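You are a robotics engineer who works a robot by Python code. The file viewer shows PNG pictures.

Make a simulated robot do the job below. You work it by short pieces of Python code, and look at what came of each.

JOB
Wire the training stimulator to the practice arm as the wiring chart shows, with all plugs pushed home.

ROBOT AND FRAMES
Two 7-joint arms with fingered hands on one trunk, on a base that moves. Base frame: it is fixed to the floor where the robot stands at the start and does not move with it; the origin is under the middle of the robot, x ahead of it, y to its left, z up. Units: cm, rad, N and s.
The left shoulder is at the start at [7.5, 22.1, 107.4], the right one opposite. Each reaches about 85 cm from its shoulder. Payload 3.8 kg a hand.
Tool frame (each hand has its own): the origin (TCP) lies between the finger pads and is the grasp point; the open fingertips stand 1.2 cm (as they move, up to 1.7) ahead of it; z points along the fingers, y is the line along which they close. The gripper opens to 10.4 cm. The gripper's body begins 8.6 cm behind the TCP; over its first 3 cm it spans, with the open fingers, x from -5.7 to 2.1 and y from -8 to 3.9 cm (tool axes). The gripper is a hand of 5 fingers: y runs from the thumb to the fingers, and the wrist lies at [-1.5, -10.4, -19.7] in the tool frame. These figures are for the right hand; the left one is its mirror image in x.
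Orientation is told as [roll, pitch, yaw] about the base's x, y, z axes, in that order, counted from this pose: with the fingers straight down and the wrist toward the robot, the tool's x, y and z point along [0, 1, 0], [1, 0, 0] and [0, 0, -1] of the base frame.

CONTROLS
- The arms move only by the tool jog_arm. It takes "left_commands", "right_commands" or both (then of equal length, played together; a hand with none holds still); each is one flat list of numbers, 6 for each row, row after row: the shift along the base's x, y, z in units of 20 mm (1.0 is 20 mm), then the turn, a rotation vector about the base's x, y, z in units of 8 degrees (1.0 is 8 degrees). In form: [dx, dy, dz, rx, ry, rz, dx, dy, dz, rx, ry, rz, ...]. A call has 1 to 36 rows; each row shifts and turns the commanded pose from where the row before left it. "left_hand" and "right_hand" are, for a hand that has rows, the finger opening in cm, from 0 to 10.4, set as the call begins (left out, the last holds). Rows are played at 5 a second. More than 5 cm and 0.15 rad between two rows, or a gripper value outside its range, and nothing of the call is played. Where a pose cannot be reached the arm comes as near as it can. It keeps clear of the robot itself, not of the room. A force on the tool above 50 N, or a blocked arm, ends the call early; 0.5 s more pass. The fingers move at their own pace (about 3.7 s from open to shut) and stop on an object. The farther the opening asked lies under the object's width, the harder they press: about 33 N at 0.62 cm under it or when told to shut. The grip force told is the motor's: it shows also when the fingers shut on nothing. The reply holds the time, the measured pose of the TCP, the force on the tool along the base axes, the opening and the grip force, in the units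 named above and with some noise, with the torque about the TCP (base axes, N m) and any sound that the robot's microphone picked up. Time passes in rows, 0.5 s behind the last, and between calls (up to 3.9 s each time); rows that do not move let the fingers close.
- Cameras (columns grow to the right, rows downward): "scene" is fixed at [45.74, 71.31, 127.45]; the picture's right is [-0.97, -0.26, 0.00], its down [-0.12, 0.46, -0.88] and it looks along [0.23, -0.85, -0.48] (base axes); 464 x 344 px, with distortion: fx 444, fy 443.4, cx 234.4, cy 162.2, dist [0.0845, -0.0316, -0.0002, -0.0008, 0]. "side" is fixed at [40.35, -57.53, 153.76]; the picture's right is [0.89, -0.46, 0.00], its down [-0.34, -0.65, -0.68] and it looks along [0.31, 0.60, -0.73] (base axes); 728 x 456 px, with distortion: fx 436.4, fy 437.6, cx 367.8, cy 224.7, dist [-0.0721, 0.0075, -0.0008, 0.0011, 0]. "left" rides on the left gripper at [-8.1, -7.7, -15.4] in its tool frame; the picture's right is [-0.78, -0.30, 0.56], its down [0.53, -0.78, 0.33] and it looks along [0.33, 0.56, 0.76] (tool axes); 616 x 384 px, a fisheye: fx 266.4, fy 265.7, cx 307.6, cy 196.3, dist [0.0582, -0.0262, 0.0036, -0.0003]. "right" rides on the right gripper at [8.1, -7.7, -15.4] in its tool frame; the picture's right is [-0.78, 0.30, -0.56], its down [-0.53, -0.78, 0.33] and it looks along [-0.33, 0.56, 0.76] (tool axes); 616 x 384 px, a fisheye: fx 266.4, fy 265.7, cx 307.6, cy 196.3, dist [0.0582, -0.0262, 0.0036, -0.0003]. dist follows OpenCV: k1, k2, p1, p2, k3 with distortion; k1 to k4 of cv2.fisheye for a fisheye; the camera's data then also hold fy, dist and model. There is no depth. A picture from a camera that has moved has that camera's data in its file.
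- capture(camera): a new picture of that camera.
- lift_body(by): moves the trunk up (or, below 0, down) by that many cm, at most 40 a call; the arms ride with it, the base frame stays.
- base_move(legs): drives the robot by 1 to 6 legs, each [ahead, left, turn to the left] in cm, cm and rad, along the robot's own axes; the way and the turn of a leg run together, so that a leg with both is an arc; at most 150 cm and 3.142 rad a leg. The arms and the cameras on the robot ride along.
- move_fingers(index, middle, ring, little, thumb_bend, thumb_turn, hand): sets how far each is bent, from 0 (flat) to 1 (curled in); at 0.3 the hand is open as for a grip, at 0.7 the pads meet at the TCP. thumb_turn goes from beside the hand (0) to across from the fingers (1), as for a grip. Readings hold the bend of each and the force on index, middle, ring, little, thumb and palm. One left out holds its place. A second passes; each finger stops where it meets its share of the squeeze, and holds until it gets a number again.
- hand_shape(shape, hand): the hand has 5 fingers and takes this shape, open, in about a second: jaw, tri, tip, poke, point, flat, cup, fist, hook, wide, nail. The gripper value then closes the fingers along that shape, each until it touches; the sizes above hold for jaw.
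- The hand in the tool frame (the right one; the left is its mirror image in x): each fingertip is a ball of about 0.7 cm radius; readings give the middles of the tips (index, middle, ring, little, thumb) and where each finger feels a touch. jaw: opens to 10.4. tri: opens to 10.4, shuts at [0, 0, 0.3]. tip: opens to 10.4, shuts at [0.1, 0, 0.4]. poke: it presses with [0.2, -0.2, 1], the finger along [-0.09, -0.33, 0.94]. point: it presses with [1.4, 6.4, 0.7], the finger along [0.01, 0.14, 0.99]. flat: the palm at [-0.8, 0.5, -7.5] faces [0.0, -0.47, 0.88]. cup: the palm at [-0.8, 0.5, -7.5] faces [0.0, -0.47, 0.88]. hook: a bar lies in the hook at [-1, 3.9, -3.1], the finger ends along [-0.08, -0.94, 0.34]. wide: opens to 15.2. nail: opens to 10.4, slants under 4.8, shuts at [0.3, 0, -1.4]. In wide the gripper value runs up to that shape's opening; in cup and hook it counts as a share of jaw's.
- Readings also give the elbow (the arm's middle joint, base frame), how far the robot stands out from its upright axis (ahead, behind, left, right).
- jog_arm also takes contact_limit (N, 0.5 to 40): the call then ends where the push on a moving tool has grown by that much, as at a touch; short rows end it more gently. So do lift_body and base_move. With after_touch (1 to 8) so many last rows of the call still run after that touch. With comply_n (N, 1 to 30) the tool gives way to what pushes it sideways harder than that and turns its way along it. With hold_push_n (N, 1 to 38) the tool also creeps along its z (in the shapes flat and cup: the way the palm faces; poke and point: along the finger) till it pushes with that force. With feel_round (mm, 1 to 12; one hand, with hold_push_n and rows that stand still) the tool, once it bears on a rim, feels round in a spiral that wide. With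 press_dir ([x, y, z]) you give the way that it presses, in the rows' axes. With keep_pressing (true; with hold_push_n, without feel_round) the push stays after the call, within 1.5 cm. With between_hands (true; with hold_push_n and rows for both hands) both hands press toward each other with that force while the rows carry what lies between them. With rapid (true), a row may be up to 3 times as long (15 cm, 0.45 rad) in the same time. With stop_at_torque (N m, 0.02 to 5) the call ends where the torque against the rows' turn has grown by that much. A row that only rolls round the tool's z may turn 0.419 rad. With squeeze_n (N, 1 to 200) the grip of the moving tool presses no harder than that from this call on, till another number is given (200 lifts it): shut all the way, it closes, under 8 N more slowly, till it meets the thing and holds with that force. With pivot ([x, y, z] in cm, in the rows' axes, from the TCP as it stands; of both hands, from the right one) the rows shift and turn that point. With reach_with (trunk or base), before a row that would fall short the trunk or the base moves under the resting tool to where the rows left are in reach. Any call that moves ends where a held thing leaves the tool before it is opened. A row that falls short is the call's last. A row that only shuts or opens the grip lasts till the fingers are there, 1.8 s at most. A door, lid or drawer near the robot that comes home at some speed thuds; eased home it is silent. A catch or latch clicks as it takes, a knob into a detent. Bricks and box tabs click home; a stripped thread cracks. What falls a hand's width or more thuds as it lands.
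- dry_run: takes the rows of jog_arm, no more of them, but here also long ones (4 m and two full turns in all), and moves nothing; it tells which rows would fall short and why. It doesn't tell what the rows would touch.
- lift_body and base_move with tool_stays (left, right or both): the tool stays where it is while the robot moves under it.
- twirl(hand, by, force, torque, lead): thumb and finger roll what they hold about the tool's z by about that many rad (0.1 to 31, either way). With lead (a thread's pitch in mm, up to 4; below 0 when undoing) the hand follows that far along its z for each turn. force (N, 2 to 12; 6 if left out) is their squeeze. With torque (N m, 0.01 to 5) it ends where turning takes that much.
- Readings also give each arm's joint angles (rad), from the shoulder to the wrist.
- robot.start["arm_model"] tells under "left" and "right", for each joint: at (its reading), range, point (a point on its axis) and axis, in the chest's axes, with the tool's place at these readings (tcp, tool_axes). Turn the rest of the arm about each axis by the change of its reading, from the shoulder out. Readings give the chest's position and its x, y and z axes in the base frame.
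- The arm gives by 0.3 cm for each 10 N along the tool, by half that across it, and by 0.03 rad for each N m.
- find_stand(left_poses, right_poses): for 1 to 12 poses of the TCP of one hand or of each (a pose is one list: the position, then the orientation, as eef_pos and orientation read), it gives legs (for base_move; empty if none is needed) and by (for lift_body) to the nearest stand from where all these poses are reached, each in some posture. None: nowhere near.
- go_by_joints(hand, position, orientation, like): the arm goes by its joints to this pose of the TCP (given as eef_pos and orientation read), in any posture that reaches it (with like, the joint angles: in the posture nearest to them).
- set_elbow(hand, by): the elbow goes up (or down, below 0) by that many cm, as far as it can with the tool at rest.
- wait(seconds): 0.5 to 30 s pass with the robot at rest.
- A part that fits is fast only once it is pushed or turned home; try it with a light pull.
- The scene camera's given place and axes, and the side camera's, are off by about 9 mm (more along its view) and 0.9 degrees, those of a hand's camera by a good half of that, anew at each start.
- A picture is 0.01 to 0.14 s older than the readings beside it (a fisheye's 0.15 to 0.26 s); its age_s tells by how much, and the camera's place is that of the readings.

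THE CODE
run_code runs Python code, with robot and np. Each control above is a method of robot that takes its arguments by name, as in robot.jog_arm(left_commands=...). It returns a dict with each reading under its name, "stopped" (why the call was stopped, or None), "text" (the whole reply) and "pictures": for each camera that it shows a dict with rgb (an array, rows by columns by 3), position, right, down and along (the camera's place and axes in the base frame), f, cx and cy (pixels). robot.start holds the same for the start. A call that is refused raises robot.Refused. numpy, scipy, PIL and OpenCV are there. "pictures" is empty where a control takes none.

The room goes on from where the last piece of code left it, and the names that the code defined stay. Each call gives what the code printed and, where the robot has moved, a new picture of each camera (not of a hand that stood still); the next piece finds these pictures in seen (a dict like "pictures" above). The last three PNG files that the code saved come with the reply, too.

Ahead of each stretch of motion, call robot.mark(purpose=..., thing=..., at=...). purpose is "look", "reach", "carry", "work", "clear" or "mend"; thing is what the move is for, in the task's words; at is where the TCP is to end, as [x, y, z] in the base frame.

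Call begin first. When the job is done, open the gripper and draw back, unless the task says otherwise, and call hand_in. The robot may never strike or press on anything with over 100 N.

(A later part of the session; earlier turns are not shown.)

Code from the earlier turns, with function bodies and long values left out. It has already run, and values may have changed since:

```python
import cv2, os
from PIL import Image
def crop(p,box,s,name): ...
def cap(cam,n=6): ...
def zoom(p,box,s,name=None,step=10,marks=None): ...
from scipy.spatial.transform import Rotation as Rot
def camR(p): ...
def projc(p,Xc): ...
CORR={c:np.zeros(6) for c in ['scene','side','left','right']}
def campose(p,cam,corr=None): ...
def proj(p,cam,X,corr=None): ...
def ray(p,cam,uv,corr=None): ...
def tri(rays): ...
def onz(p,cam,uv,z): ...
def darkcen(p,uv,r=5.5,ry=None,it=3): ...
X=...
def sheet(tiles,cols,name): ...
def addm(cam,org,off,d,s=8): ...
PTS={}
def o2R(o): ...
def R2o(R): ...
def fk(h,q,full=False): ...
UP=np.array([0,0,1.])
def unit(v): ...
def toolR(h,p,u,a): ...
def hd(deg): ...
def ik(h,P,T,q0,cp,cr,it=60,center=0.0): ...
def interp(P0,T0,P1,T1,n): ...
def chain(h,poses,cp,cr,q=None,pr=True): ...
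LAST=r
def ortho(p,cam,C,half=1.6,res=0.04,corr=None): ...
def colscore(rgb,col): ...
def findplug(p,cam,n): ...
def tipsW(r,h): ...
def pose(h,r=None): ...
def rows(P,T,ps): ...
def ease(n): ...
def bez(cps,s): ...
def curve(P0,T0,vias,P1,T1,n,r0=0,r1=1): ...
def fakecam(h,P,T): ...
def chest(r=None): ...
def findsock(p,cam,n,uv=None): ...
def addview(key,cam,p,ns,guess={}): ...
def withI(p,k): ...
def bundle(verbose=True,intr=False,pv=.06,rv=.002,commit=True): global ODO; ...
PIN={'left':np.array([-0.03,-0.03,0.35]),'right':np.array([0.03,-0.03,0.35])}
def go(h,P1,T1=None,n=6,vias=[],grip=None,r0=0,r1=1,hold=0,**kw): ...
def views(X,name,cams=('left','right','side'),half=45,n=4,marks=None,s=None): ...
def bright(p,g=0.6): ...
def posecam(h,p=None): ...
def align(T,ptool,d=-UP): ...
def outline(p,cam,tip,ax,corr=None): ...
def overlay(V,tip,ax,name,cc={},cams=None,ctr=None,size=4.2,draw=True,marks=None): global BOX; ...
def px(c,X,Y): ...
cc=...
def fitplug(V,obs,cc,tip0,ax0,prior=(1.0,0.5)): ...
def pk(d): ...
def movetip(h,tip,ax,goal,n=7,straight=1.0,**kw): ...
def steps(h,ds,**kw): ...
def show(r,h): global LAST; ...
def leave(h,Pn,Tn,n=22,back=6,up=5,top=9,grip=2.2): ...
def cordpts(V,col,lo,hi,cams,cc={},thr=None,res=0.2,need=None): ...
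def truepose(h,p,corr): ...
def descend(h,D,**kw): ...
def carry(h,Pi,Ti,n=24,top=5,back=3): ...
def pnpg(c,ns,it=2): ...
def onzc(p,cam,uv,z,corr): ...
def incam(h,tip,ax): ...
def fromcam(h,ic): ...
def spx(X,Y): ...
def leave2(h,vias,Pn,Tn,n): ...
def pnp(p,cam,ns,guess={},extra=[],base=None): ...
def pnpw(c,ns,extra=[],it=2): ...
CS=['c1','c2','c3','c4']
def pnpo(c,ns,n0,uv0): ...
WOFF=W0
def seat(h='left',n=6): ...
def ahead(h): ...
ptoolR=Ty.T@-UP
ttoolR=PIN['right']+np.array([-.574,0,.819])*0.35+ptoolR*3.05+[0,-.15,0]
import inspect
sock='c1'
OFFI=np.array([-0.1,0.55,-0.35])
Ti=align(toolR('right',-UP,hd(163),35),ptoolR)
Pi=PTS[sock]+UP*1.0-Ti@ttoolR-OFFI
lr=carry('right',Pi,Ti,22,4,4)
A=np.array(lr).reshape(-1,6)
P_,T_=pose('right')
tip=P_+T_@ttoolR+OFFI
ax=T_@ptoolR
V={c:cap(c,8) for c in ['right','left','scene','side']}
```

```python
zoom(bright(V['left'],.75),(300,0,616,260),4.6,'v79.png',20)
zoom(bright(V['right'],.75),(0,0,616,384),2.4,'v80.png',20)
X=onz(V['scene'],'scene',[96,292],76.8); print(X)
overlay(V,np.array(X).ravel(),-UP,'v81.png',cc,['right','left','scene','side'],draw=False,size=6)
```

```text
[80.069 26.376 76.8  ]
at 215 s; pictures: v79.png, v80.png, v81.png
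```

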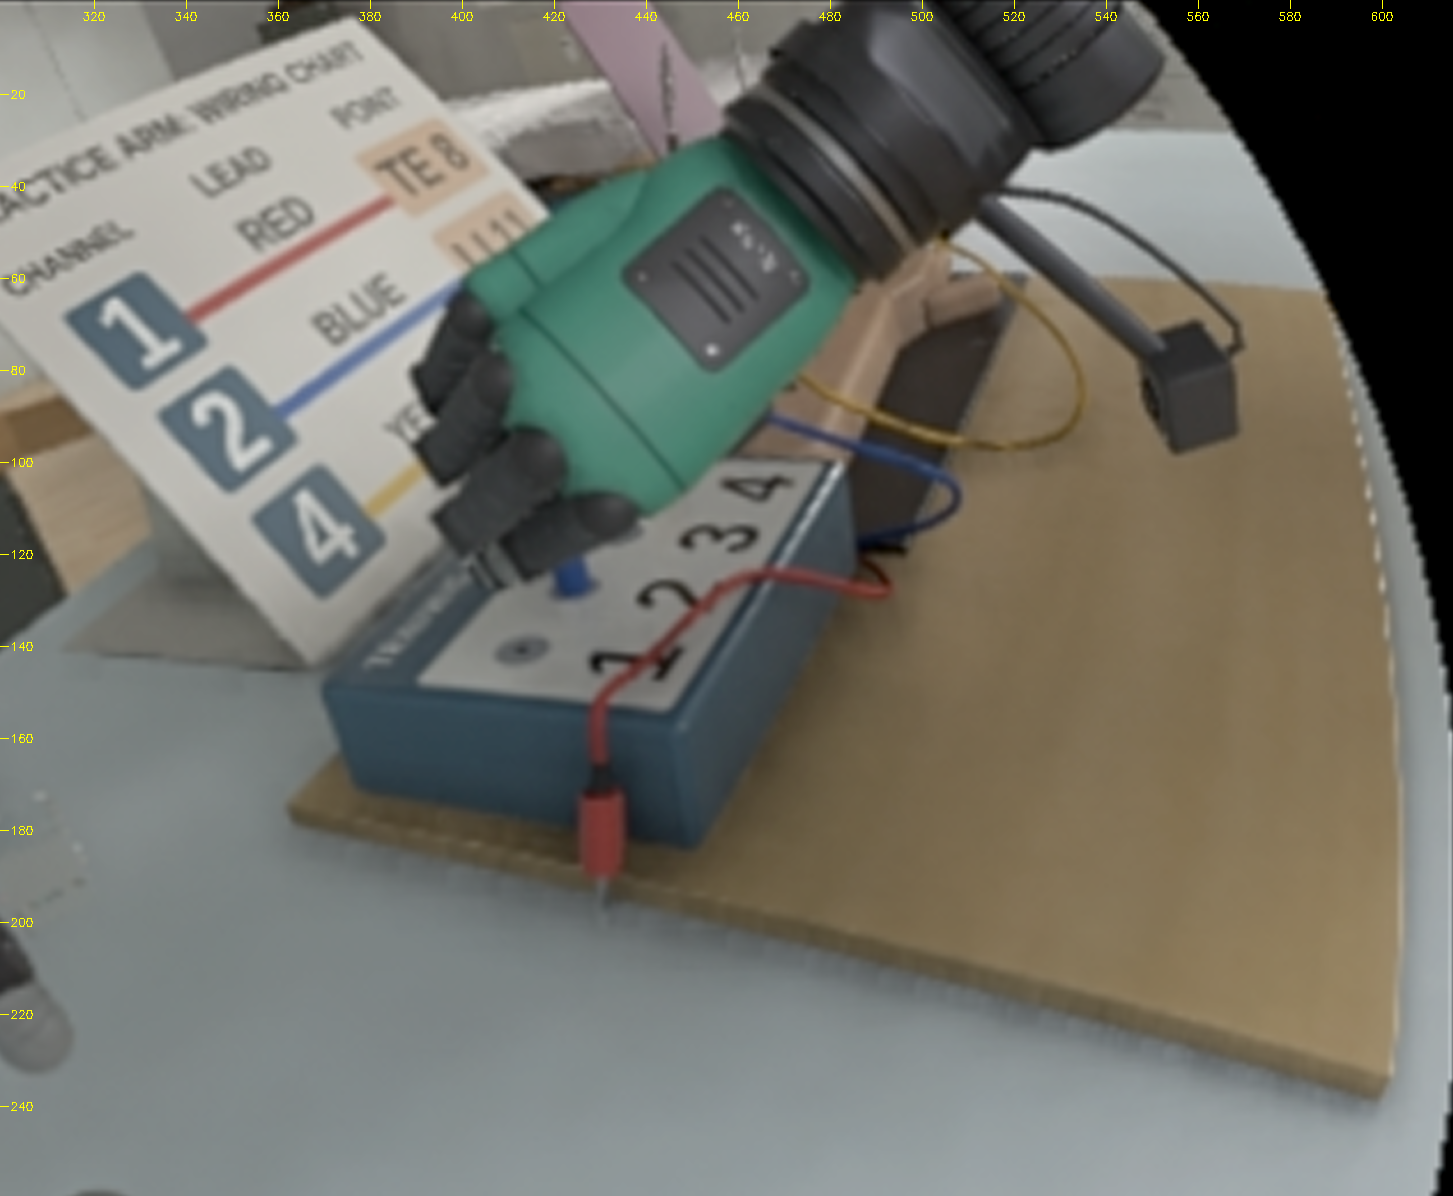

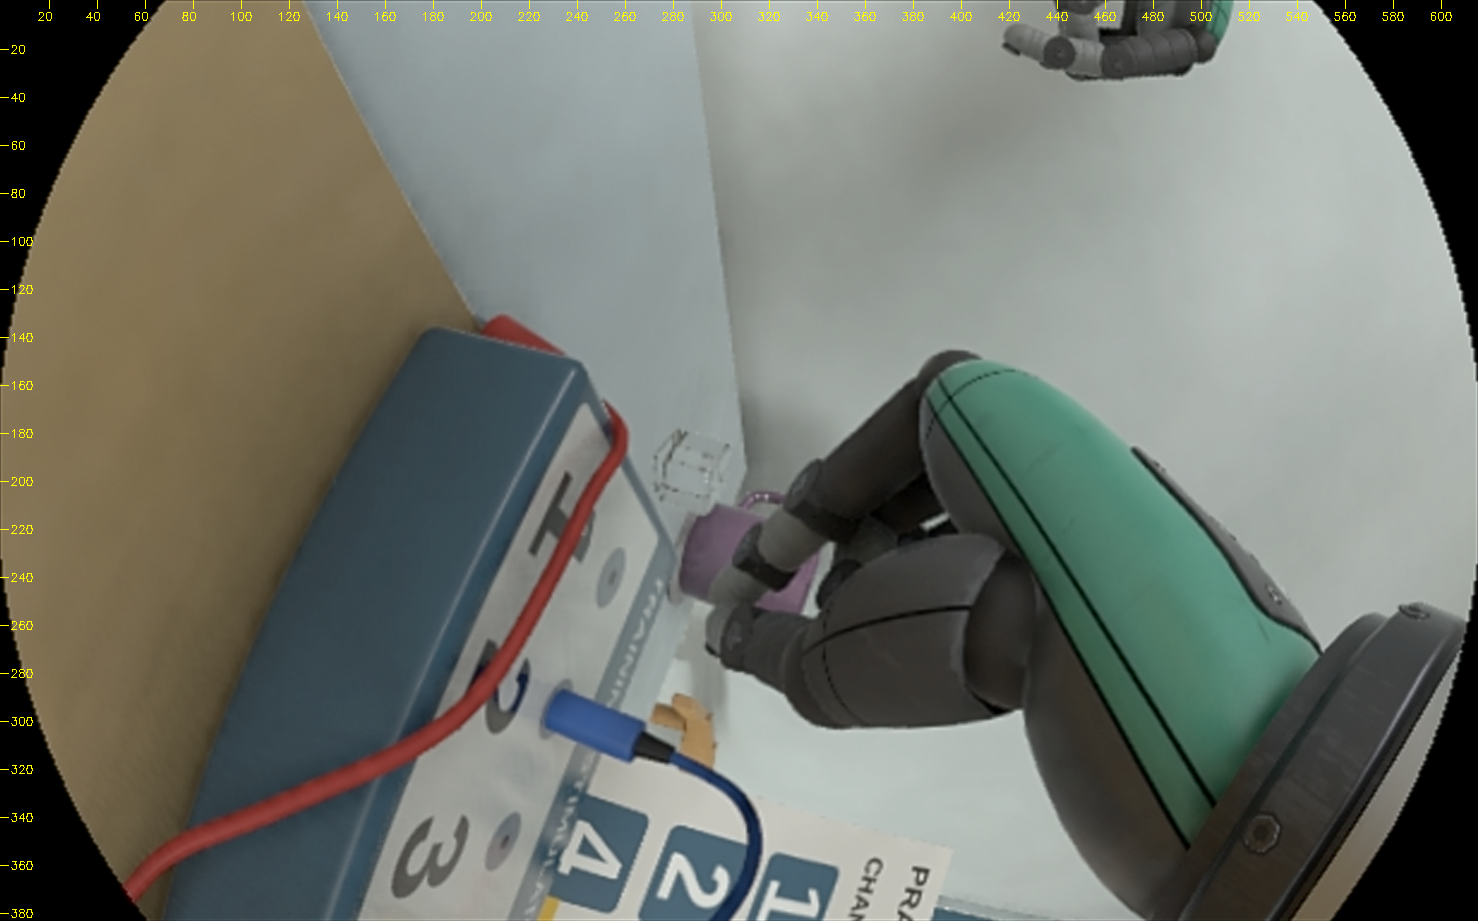

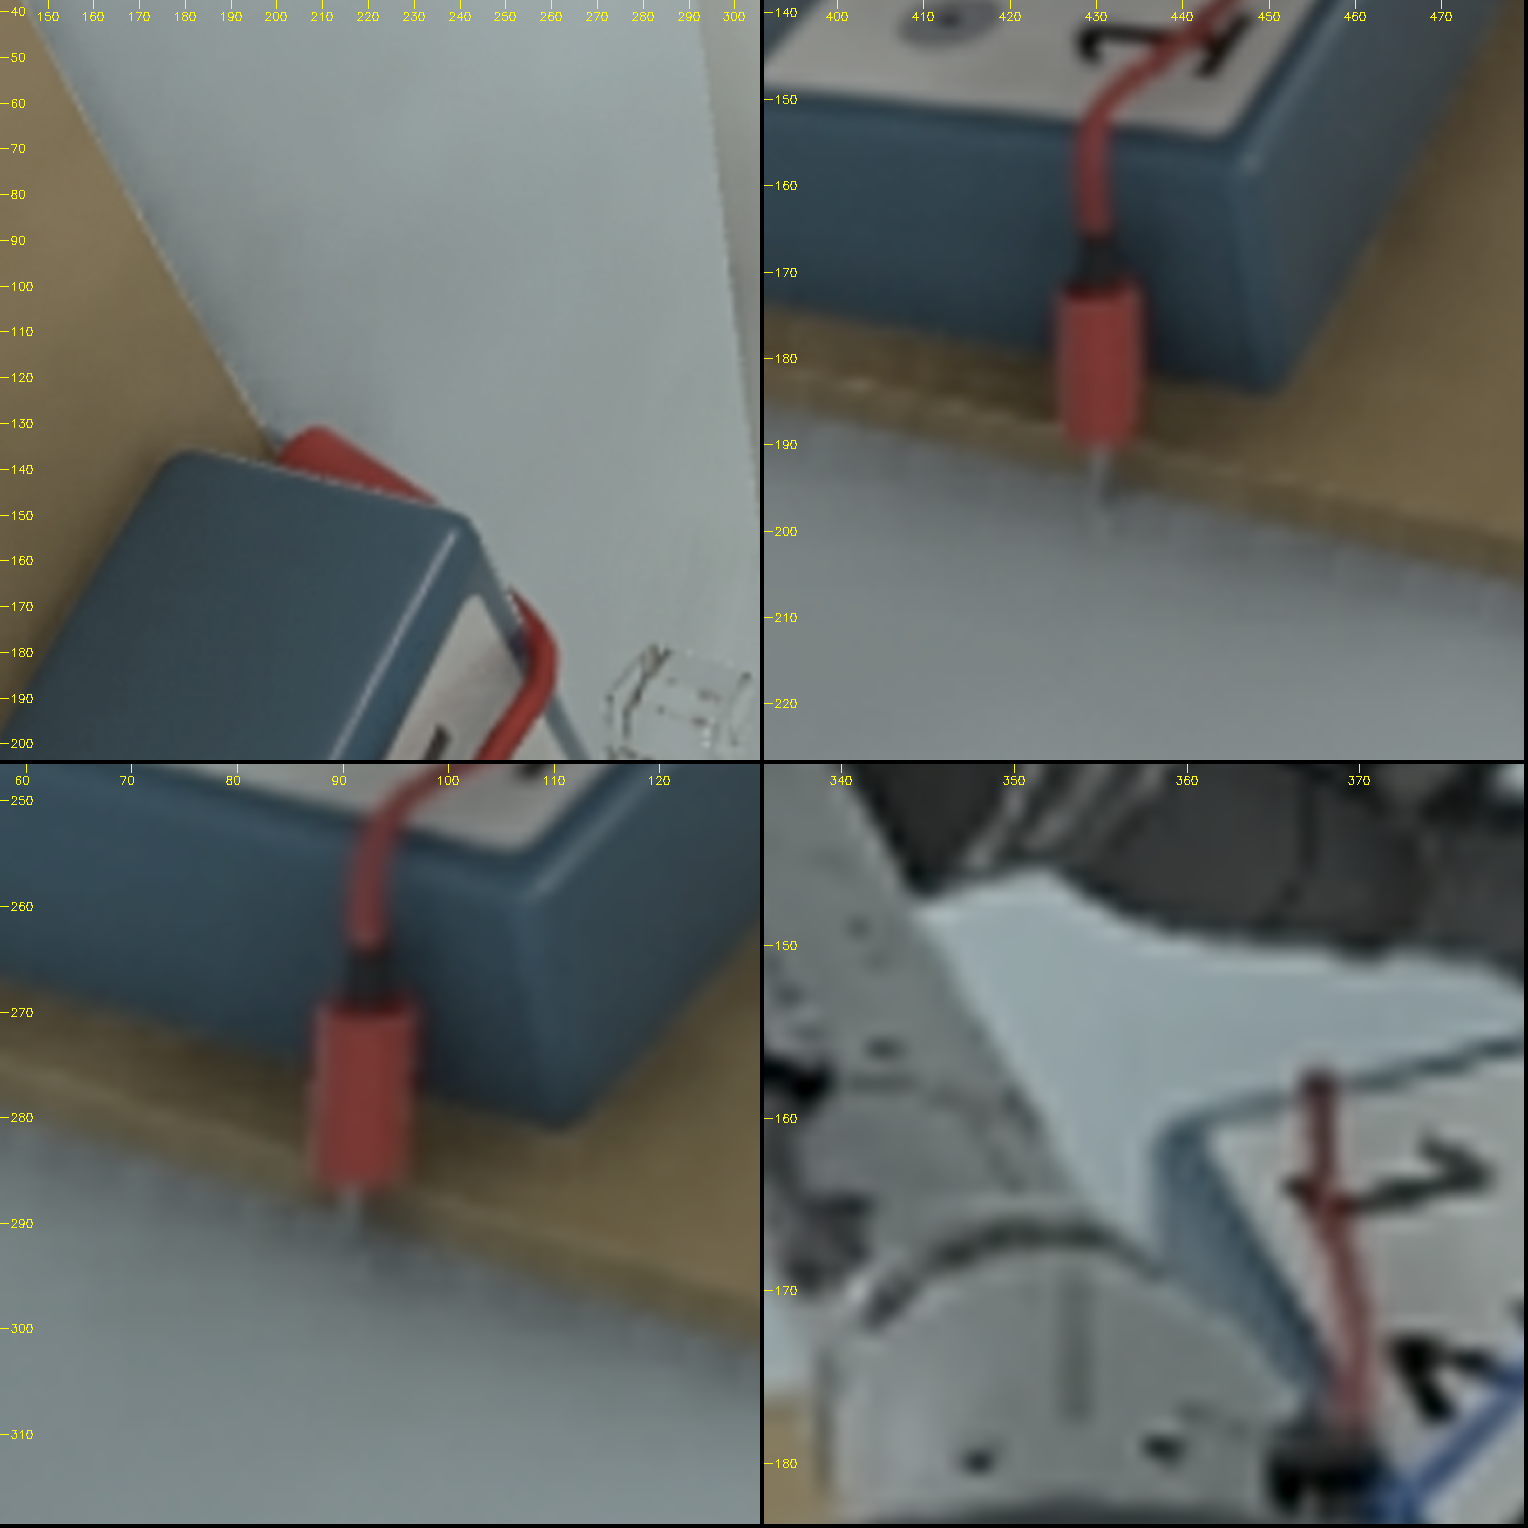

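```python
V0=V
show(robot.wait(seconds=2),'right')
V={c:cap(c,8) for c in ['right','left','scene','side']}
pnpo('right',['c1','c3'],'c1',np.array([255.,240.])); pnpw('left',['c1'],it=1)
overlay(V,np.array(X).ravel()+[0,-.5,.5],-UP,'v82.png',cc,['right','left','scene','side'],draw=False,size=5)
```

```text
t 216.8 stopped: None
  pos [84.98, 20.08, 86.12] [-0.949, 0.057, 1.272] F [0.2, -0.4, -0.8] meanF [-0.2, -0.09, 0.16] tq [0.01, 0.01, 0.01]
  open 0.0 grip 3.0 [0.0, 0.1, 0.0, 0.0, 0.0, 0.0] touch None tips [0.32, 0.5, 0.52] [-0.01, -0.55, 0.2] elbow [59.01, -16.09, 105.55]
right shift world [-0.465  0.741 -0.275] [ 0.519  0.181 -0.197] post [[0.1, 0.0], [-0.1, -0.0]]
right shift world [-0.465  0.741 -0.275] [ 0.519  0.181 -0.197] post [[0.1, 0.0], [-0.1, -0.0]]
left shift world [-0.088  0.81  -0.16 ] [0.25  0.087 0.078] post [[-0.0, 0.0]]
at 217 s; pictures: scene, side, v82.png
```

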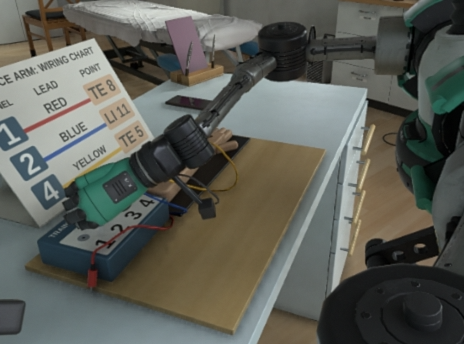

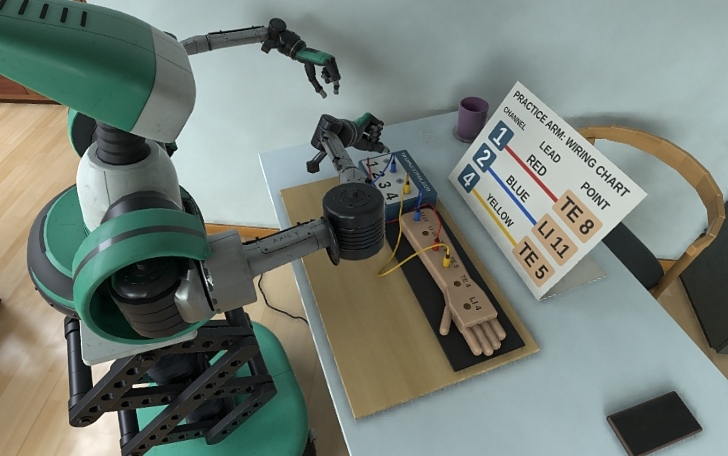

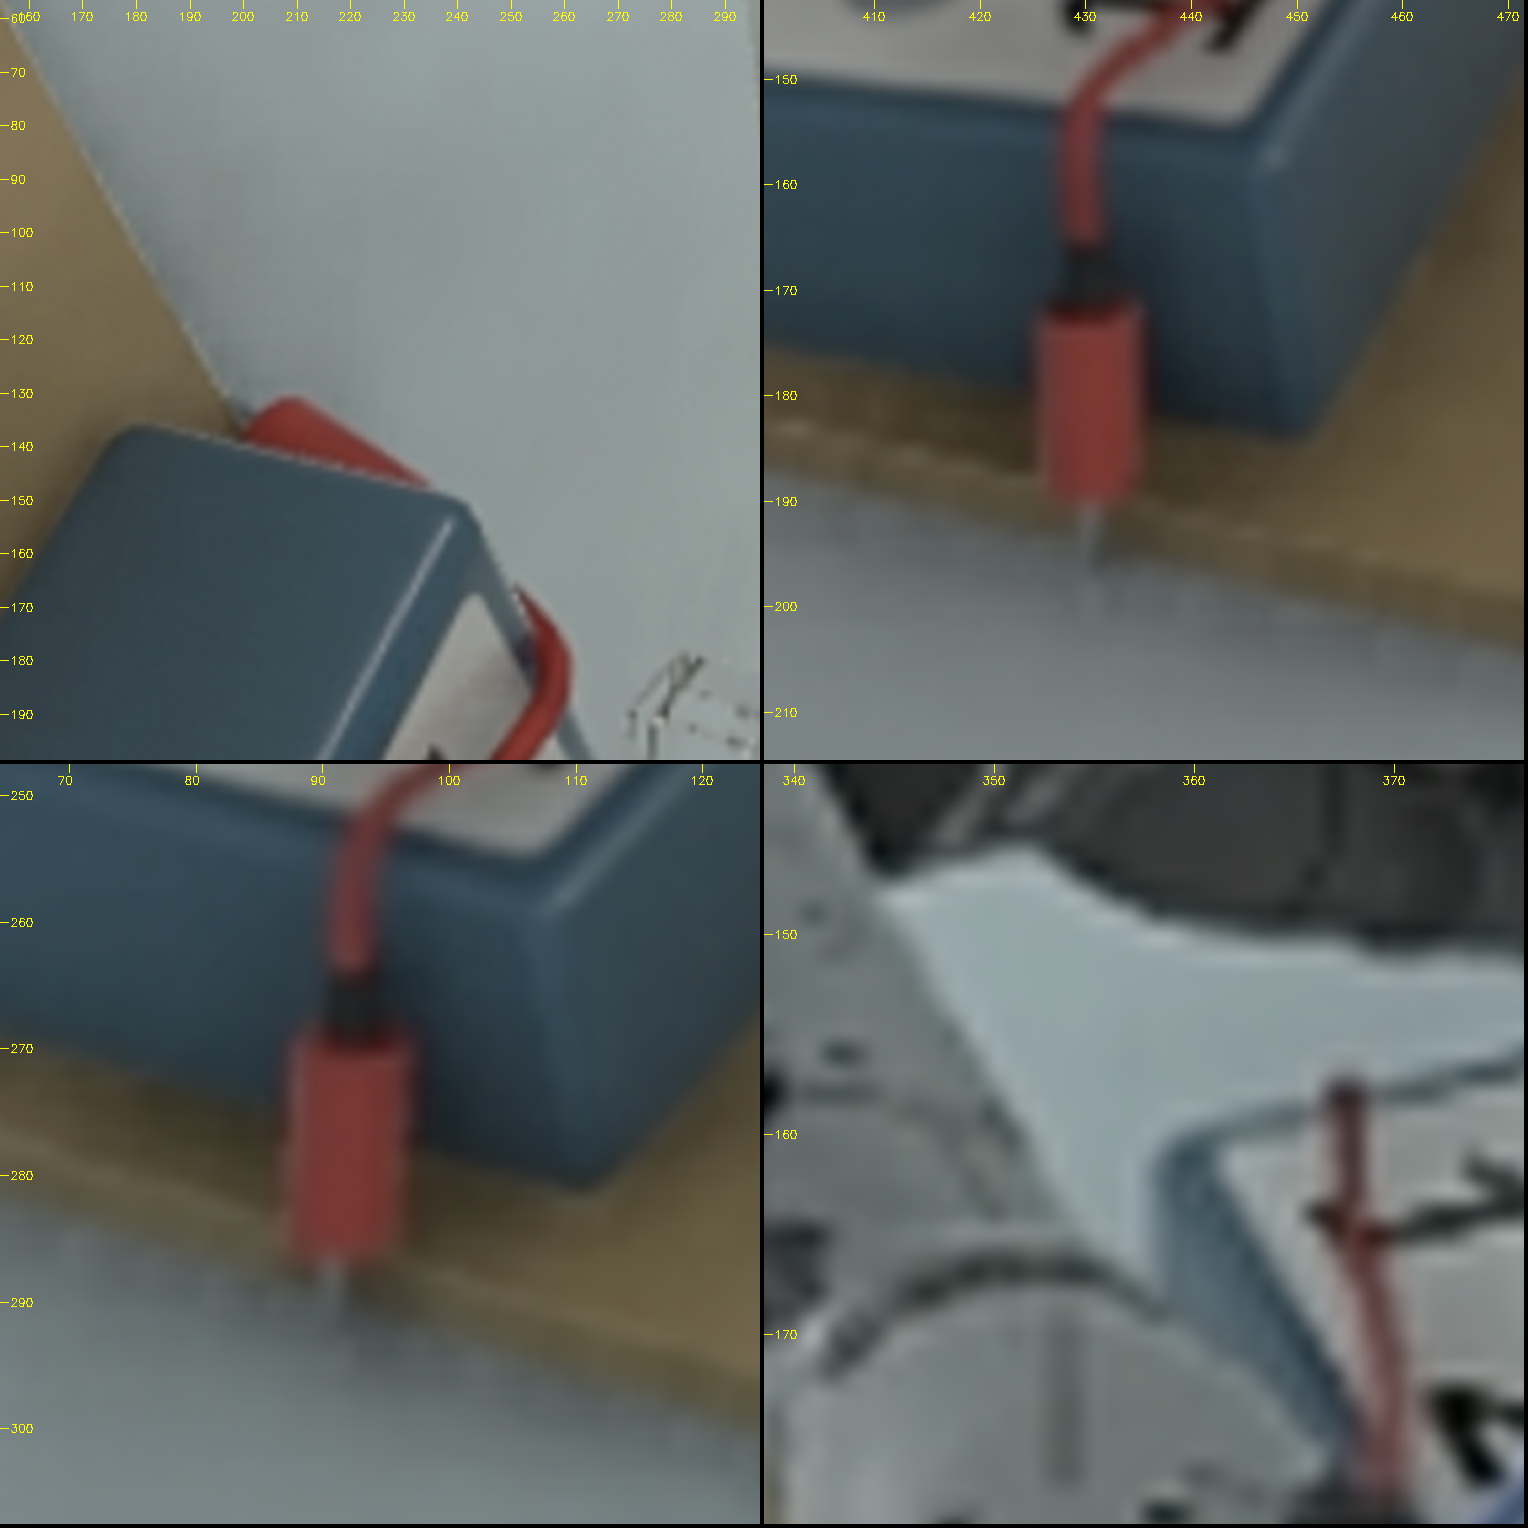

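```python
ob=pk(dict(right=[(295,397,'edge'),(350,430,'edge'),(420,474,'edge'),(255,425,'edge'),(240,408,'axis')],
 left=[(1091,572,'tip'),(1090,478,'front'),(1089,312,'rear'),(1085,246,'boot')],
 scene=[(332,1325,'tip'),(341,1232,'front'),(352,1042,'rear'),(353,975,'boot')]))
tip,ax=fitplug(V,ob,cc,np.array([80.8,26,77.]),unit(np.array([0,.4,-.9])),prior=(3,1))
print('tip',tip,'ax',ax,'ctr',tip-ax*2.6,'rear',tip-ax*3.9)
def onz2(c,uv,z):
    t,v=ray(V[c],c,uv,cc.get(c)); return t+v*(z-t[2])/v[2]
ey=unit(PTS['c1']-PTS['c4']); ex=np.cross(ey,UP); B=np.array([ex,ey,UP])
tob=lambda X:B@(np.array(X)-PTS['c1'])
for c,X,Y,z,nm in [('scene',585,1190,76.8,'corner bottom'),('scene',50,1036,76.8,'wall bottom'),('left',1305,437,76.8,'corner bottom'),('left',800,350,76.8,'wall bottom'),('scene',535,858,81.72,'label corner'),('left',1243,125,81.72,'label corner'),('right',475,592,81.72,'label corner'),('side',1215,1150,81.72,'label corner'),('right',122,425,76.8,'corner bottom'),('scene',50,1148,76.8,'board edge'),('scene',740,1020,76.8,'front bottom')]:
    P=onz2(c,px(c,X,Y),z); print(nm,c,P,tob(P))
print('plug in box frame',tob(tip),tob(tip-ax*2.6),tob(tip-ax*3.9),B@ax)
RT,RA=tip.copy(),ax.copy()
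overlay(V,tip,ax,'v83.png',cc,['right','left','scene','side'],size=5)
```

```text
fit res [-0.5  0.5 -0.  -0.4 -0.5  0.7 -1.1  0.8  0.5  0.4 -1.7  0.6 -1.3 -0.1  2.4 -0.7  1.6 -0.5  0.6  0.1 -0.2] sd [0.043 0.033 0.034 0.015 0.015]
tip [81.435 25.895 75.855] ax [ 0.035  0.312 -0.949] ctr [81.344 25.084 78.323] rear [81.298 24.679 79.558]
corner bottom scene [79.034 23.69  76.8  ] [-6.672  2.62  -4.922]
wall bottom scene [87.318 22.76  76.8  ] [ 1.663  2.73  -4.922]
corner bottom left [78.874 23.781 76.8  ] [-6.843  2.691 -4.922]
wall bottom left [87.192 23.055 76.8  ] [ 1.5    3.008 -4.922]
label corner scene [79.263 23.203 81.72 ] [-6.385  2.166 -0.002]
label corner left [79.192 23.436 81.72 ] [-6.484  2.388 -0.002]
label corner right [79.45  23.418 81.72 ] [-6.226  2.403 -0.002]
label corner side [79.349 23.067 81.72 ] [-6.283  2.042 -0.002]
corner bottom right [78.856 24.102 76.8  ] [-6.901  3.007 -4.922]
board edge scene [86.075 24.614 76.8  ] [ 0.198  4.416 -4.922]
front bottom scene [78.659 20.338 76.8  ] [-6.627 -0.752 -4.922]
plug in box frame [-4.566  5.108 -5.867] [-4.555  4.292 -3.399] [-4.55   3.884 -2.165] [-0.004  0.314 -0.949]
at 217 s; pictures: v83.png
```

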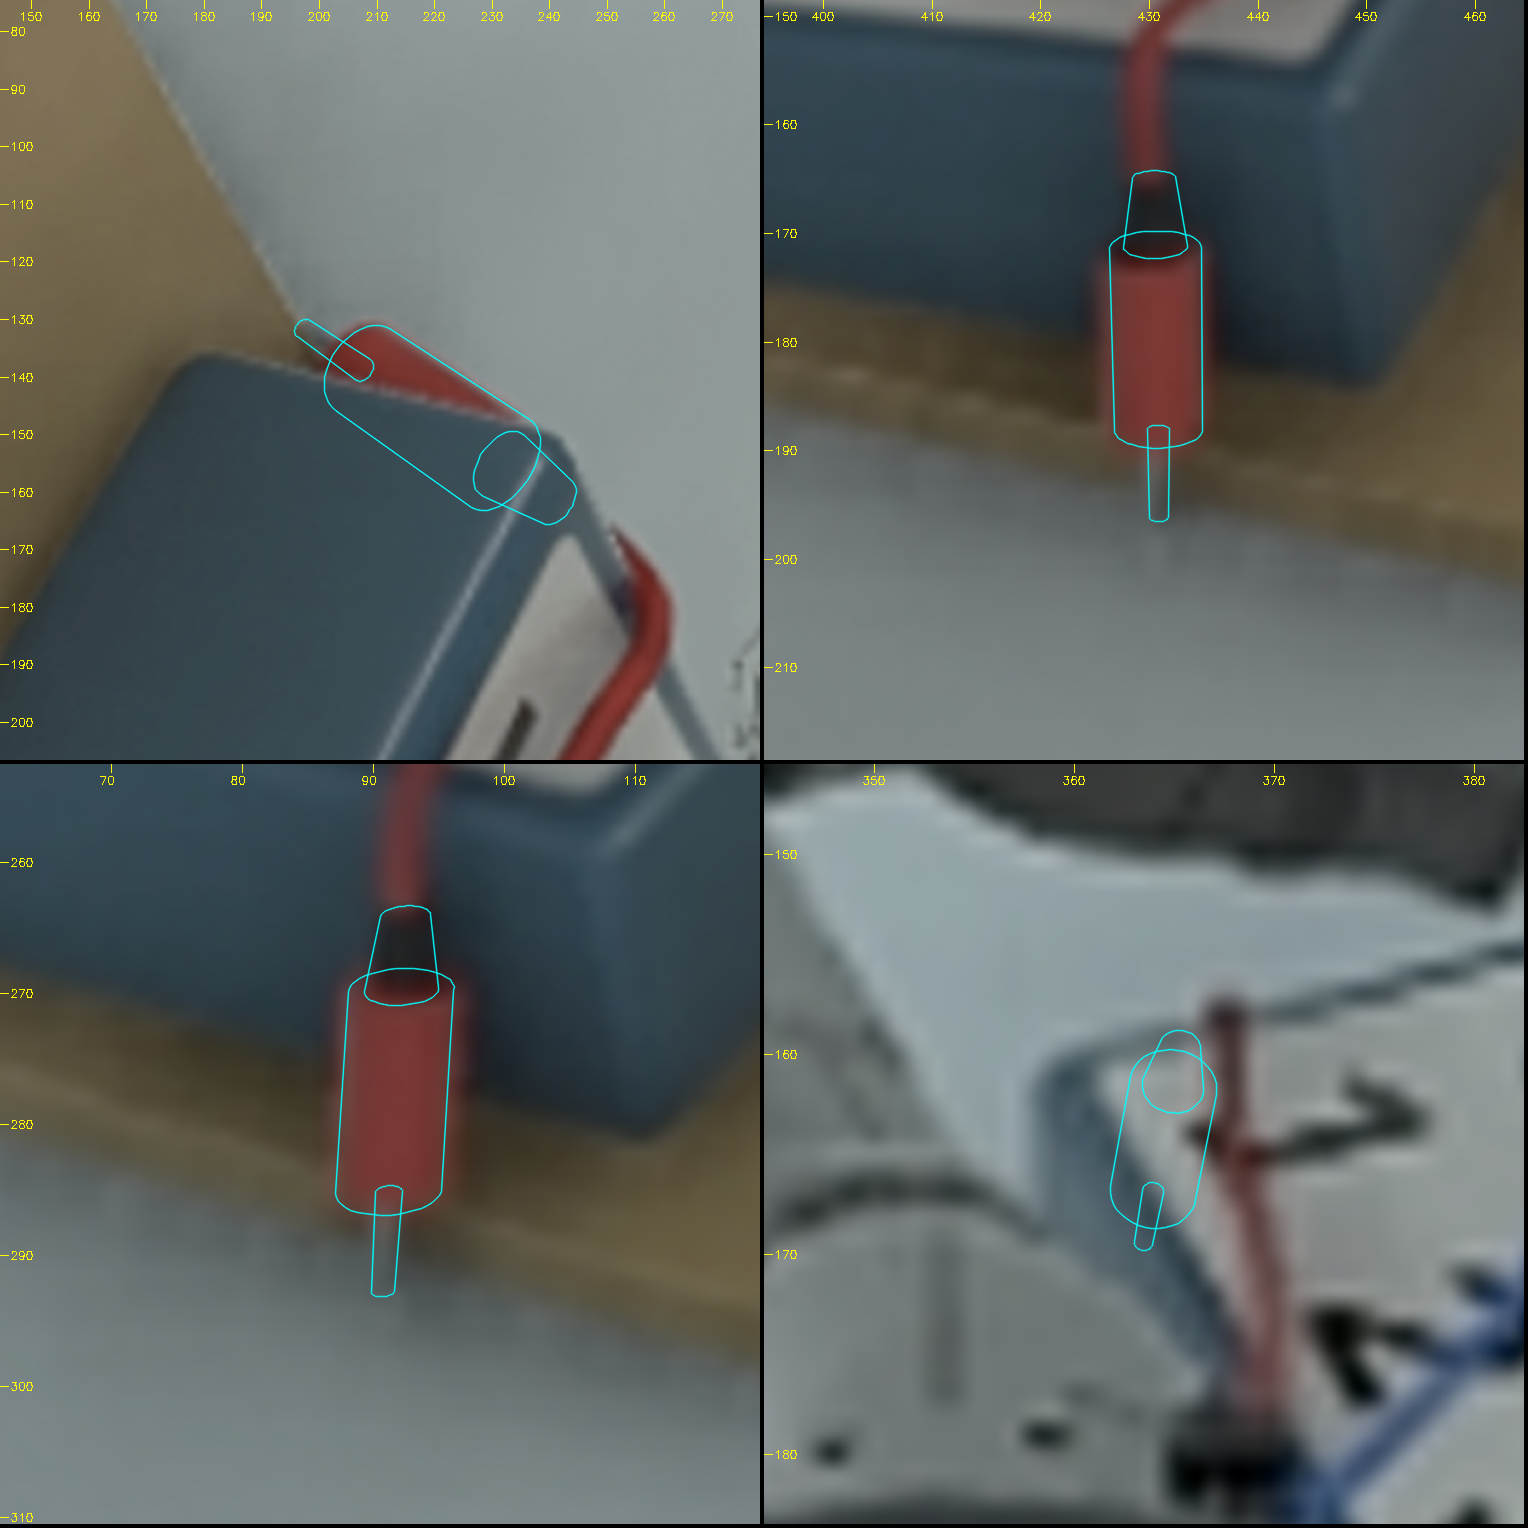

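```python
def toolA(p,u,a):
    p=unit(p); u=unit(np.array(u,float)-p*(np.array(u,float)@p)); a=np.radians(a)
    z=p*np.sin(a)-u*np.cos(a); x=p*np.cos(a)+u*np.sin(a)
    return np.array([x,np.cross(z,x),z]).T
TA=toolA(RA,ey,42); print(TA)
OFFL=np.array([-0.1,0.8,-0.15])
pin_t=RT-RA*3.0
GA=pin_t-OFFL-TA@PIN['left']; PRE=GA-TA[:,2]*2.3
PL,TL=pose('left'); PR,TR=pose('right'); print(PL,np.degrees(Rot.from_matrix(TA@TL.T).as_rotvec()),PRE,PIN['left'])
N=18
ll=rows(PL,TL,curve(PL,TL,[PRE-TA[:,2]*7],PRE,TA,N))
RP=np.array([70.,11.,91.5])
rr=rows(PR,TR,curve(PR,TR,[PR+[-9,2,5]],RP,TR,15))+[0.]*6*(N-15)
print(robot.dry_run(left_commands=ll,right_commands=rr)['text'])
TI=toolA(-UP,ey,42); PI_=PTS['c1']+UP*1.0-OFFL-TI@PIN['left']
print(robot.dry_run(left_commands=ll+rows(PRE,TA,[(GA,TA),(GA+[0,1,8],TA),(PI_+UP*3,TI),(PI_,TI)]),right_commands=rr+[0.]*24)['text'])
for a in (ll,rr):
    A=np.array(a).reshape(-1,6); print(len(A),np.linalg.norm(A[:,:3],axis=1).max()*2,np.linalg.norm(A[:,3:],axis=1).max()*8)
```

```text
[[ 0.106  0.992 -0.066]
 [ 0.862 -0.125 -0.491]
 [-0.495 -0.004 -0.869]]
[81.01 45.84 89.86] [-3.206 27.787 29.394] [81.636 25.483 81.14 ] [-0.03 -0.03  0.35]
every row is in reach
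left fingertips at the last pose, as now bent (base frame): [[83.5, 25.0, 80.7], [81.6, 28.5, 84.8], [81.6, 30.4, 84.6], [81.6, 31.8, 84.6], [79.6, 25.6, 80.8]]
right fingertips at the last pose, as now bent (base frame): [[70.2, 11.3, 91.0], [66.2, 12.0, 95.2], [66.4, 11.7, 97.1], [66.7, 11.6, 98.3], [69.9, 10.3, 91.4]]
every row is in reach
left fingertips at the last pose, as now bent (base frame): [[87.3, 19.2, 82.7], [85.6, 23.8, 85.6], [85.5, 25.5, 84.8], [85.6, 26.9, 84.4], [83.5, 19.8, 82.8]]
right fingertips at the last pose, as now bent (base frame): [[70.2, 11.3, 91.0], [66.2, 12.0, 95.2], [66.4, 11.7, 97.1], [66.7, 11.6, 98.3], [69.9, 10.3, 91.4]]
18 1.423582426514045 2.5359911420960457
18 1.5365601709809469 0.0
at 217 s; pictures: scene, side
```

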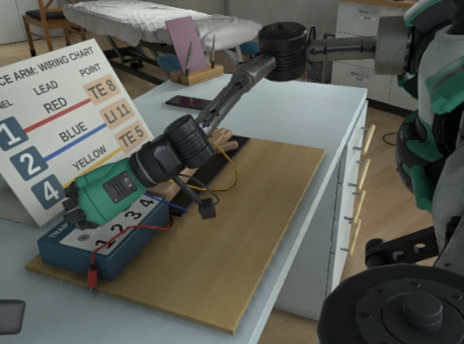

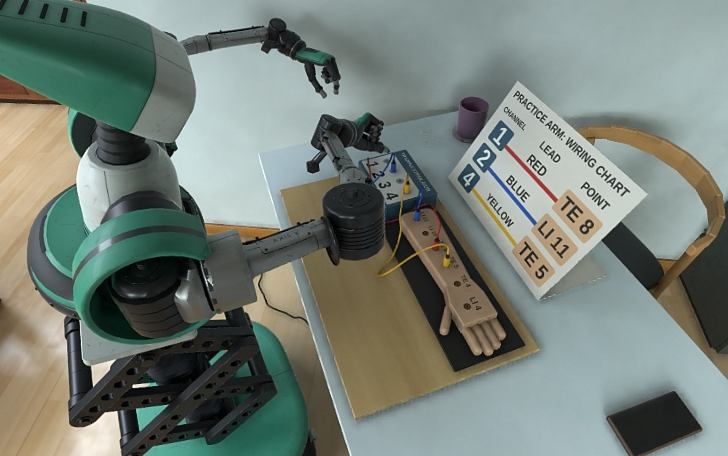

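```python
robot.mark(purpose='mend',thing='slipped red plug (pick it up again)',at=[float(v) for v in GA])
r=robot.jog_arm(left_commands=ll,right_commands=rr,right_hand=2.4,left_hand=2.0); show(r,'left'); show(r,'right')
V={c:cap(c,8) for c in ['left','right','scene','side']}
pnpw('left',['c1','c3']); pnpw('right',['c1','c3'])
Pt,Tt=truepose('left',V['left'],cc['left']); print(Pt-pose('left')[0], Pt+Tt@PIN['left']-pin_t)
overlay(V,RT,RA,'v84.png',cc,['left','right','scene','side'],size=7,ctr=RT-RA*5,marks=[Pt+Tt@np.array(LAST['left_fingertips'][i]) for i in (0,4)]+[PTS[k] for k in CS])
```

```text
t 220.8 stopped: None
  pos [81.54, 25.47, 81.05] [-0.52, 0.001, -0.123] F [-0.6, -0.1, 0.5] meanF None tq [-0.02, -0.02, 0.0]
  open 1.77 grip 0.1 [0.0, 0.1, 0.1, 0.0, 0.1, 0.1] touch None tips [0.01, 1.67, 0.38] [-0.03, -1.81, 0.35] elbow [44.97, 51.8, 108.98]
t 220.8 stopped: None
  pos [70.02, 10.85, 91.57] [-0.949, 0.057, 1.272] F [0.4, 0.1, 0.1] meanF None tq [-0.01, -0.04, -0.02]
  open 2.51 grip 0.0 [0.1, 0.0, 0.0, 0.0, 0.0, 0.0] touch None tips [0.05, 2.08, 0.43] [0.01, -2.0, 0.28] elbow [58.2, -26.4, 108.63]
left shift world [-0.043  0.892  0.11 ] [ 0.513 -0.134 -0.614] post [[-0.1, -0.1], [0.1, 0.2]]
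left shift world [-0.043  0.892  0.11 ] [ 0.513 -0.134 -0.614] post [[-0.1, -0.1], [0.1, 0.2]]
right shift world [ 0.407  0.849 -0.385] [ 0.064  0.196 -0.201] post [[-0.1, 0.2], [0.0, -0.2]]
right shift world [ 0.419  0.863 -0.434] [ 0.288  0.215 -0.287] post [[0.0, 0.3], [-0.0, -0.3]]
[-0.211  0.893  0.202] [-0.057  1.212  2.258]
at 221 s; pictures: scene, right, left, side, v84.png
```

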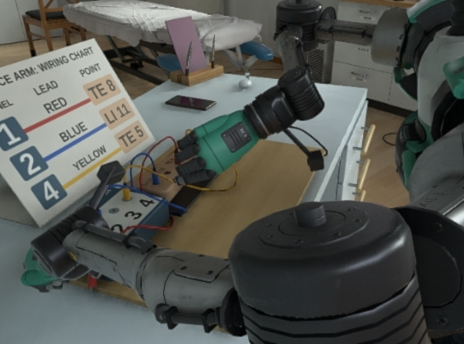

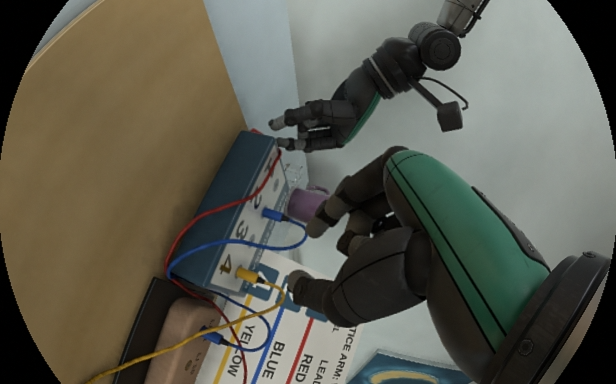

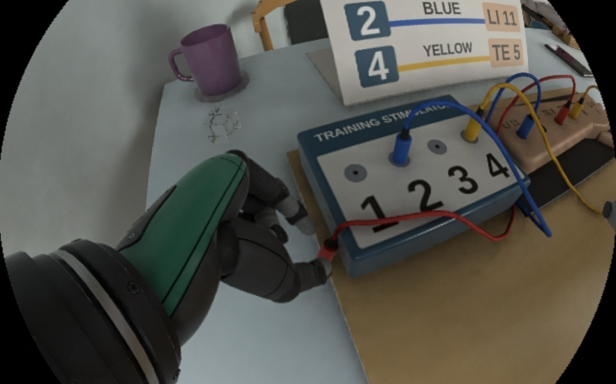

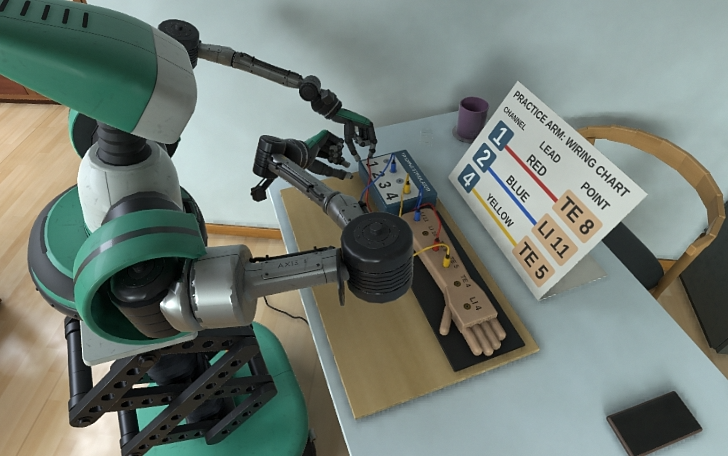

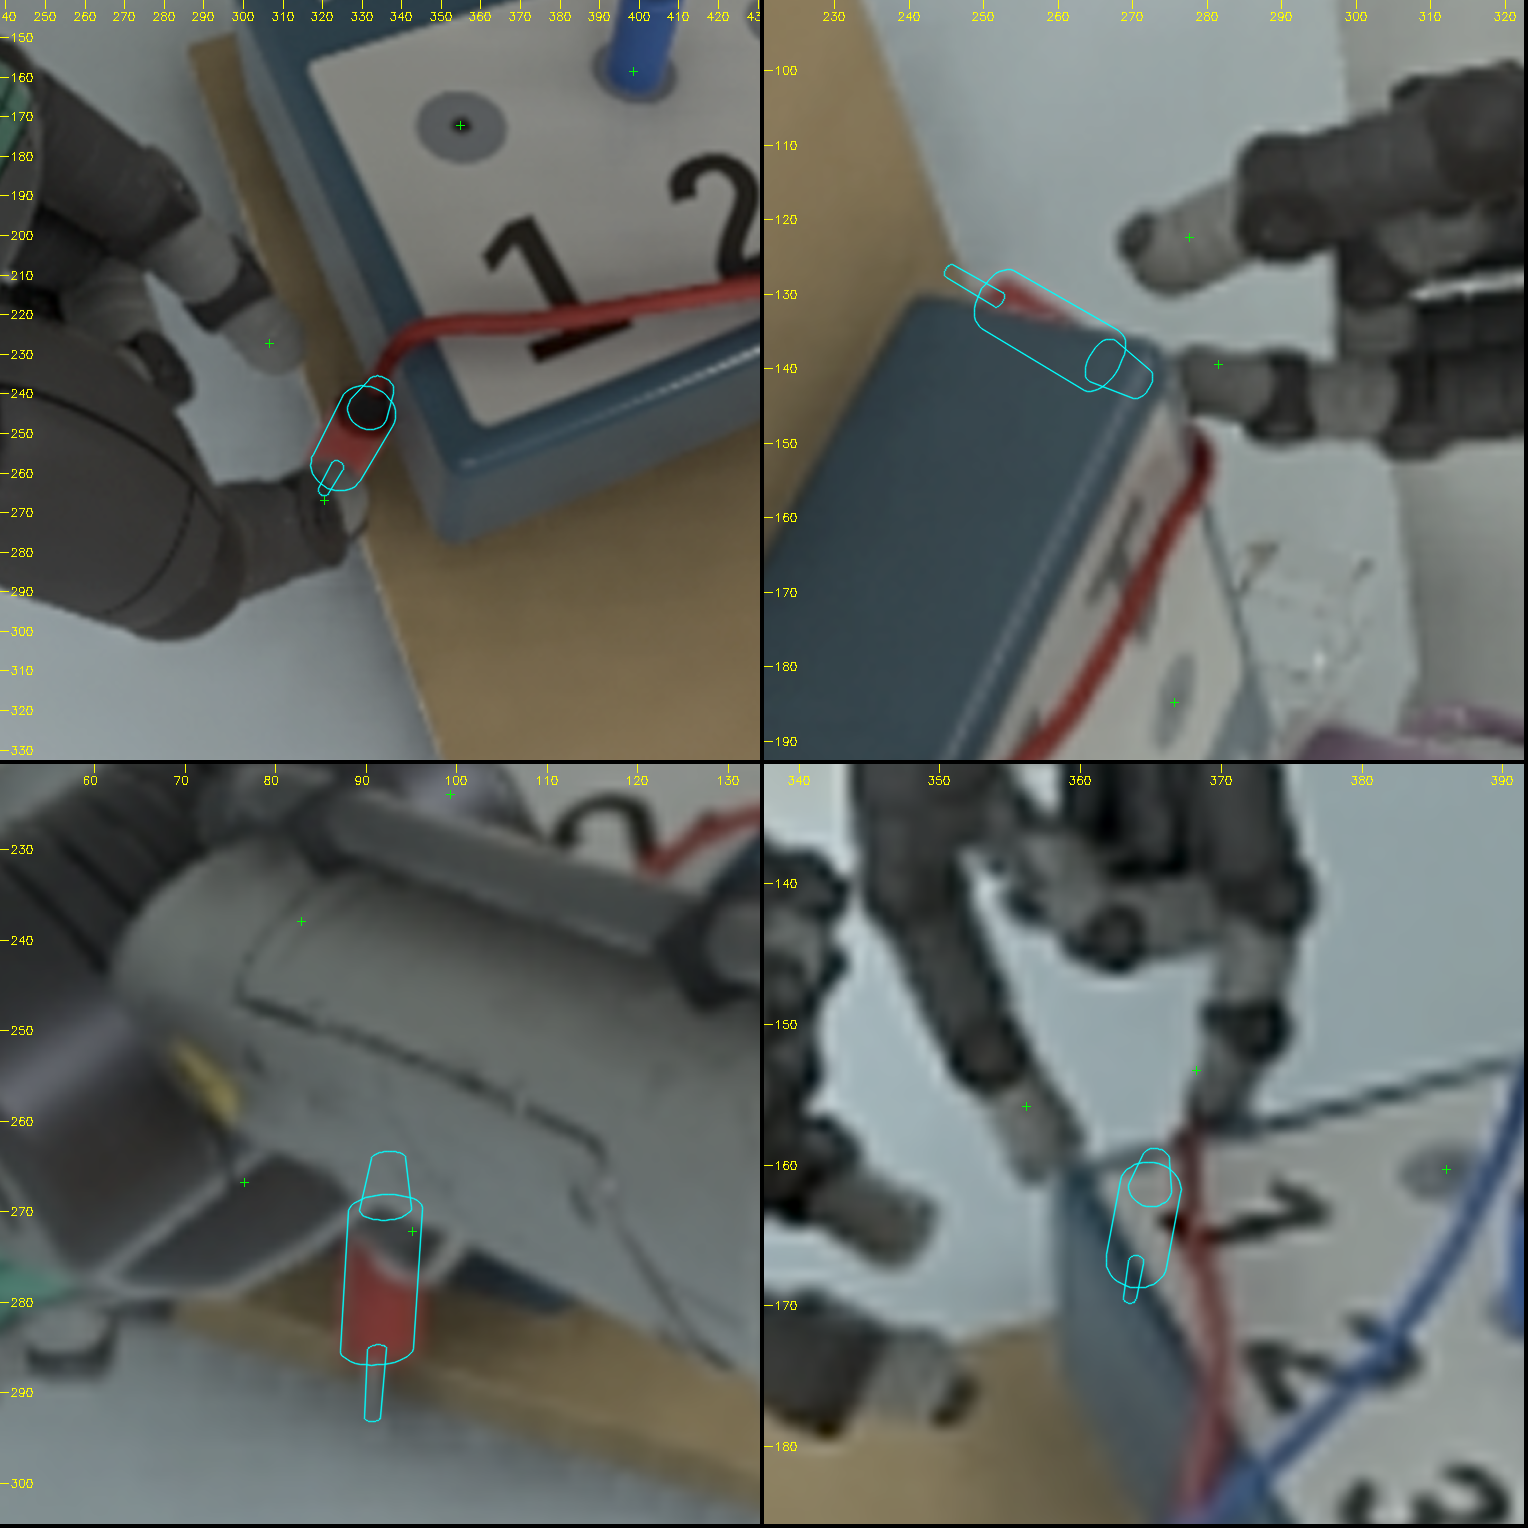

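```python
D=np.array([0.05,-1.25,-2.05])
d=steps('left',[D*w for w in (.15,.25,.25,.2,.1,.05)],contact_limit=4)
V={c:cap(c,8) for c in ['left','right','scene','side']}
pnpw('left',['c1','c3']); pnpw('right',['c1','c3'])
Pt,Tt=truepose('left',V['left'],cc['left']); e=Pt+Tt@PIN['left']-pin_t; print(Pt-pose('left')[0], e, 'along',e@RA,'out',e@unit(ey-RA*(ey@RA)),'x',e@ex)
overlay(V,RT,RA,'v85.png',cc,['left','right'],size=5,ctr=RT-RA*4,marks=[Pt+Tt@np.array(LAST['left_fingertips'][i]) for i in (0,4)]+[PTS[k] for k in CS])
```

```text
t 222.5 stopped: None
  pos [81.66, 24.31, 78.81] [-0.518, 0.002, -0.123] F [-0.1, -0.1, -0.4] meanF None tq [-0.03, 0.01, 0.0]
  open 1.77 grip 0.0 [0.4, 0.0, 0.1, 0.0, 0.0, 0.0] touch [[-0.39, 1.79, 1.01], None, None, None, None] tips [0.01, 1.67, 0.38] [-0.03, -1.81, 0.35] elbow [46.45, 51.17, 108.25]
  moved [ 0.12 -1.16 -2.24]
left shift world [-0.156  0.701 -0.042] [ 0.468 -0.016 -0.582] post [[-0.0, -0.1], [0.0, 0.1]]
left shift world [-0.156  0.701 -0.042] [ 0.467 -0.016 -0.582] post [[-0.0, -0.1], [0.0, 0.1]]
right shift world [ 0.344  0.841 -0.356] [ 0.146  0.18  -0.203] post [[-0.0, 0.2], [0.0, -0.2]]
right shift world [ 0.359  0.853 -0.392] [ 0.304  0.193 -0.265] post [[0.0, 0.2], [-0.0, -0.2]]
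[-0.234  0.732  0.124] [ 0.039 -0.109 -0.06 ] along 0.024645980151931403 out -0.1165380199844789 x 0.05273964164721942
at 223 s; pictures: scene, left, side, v85.png
```

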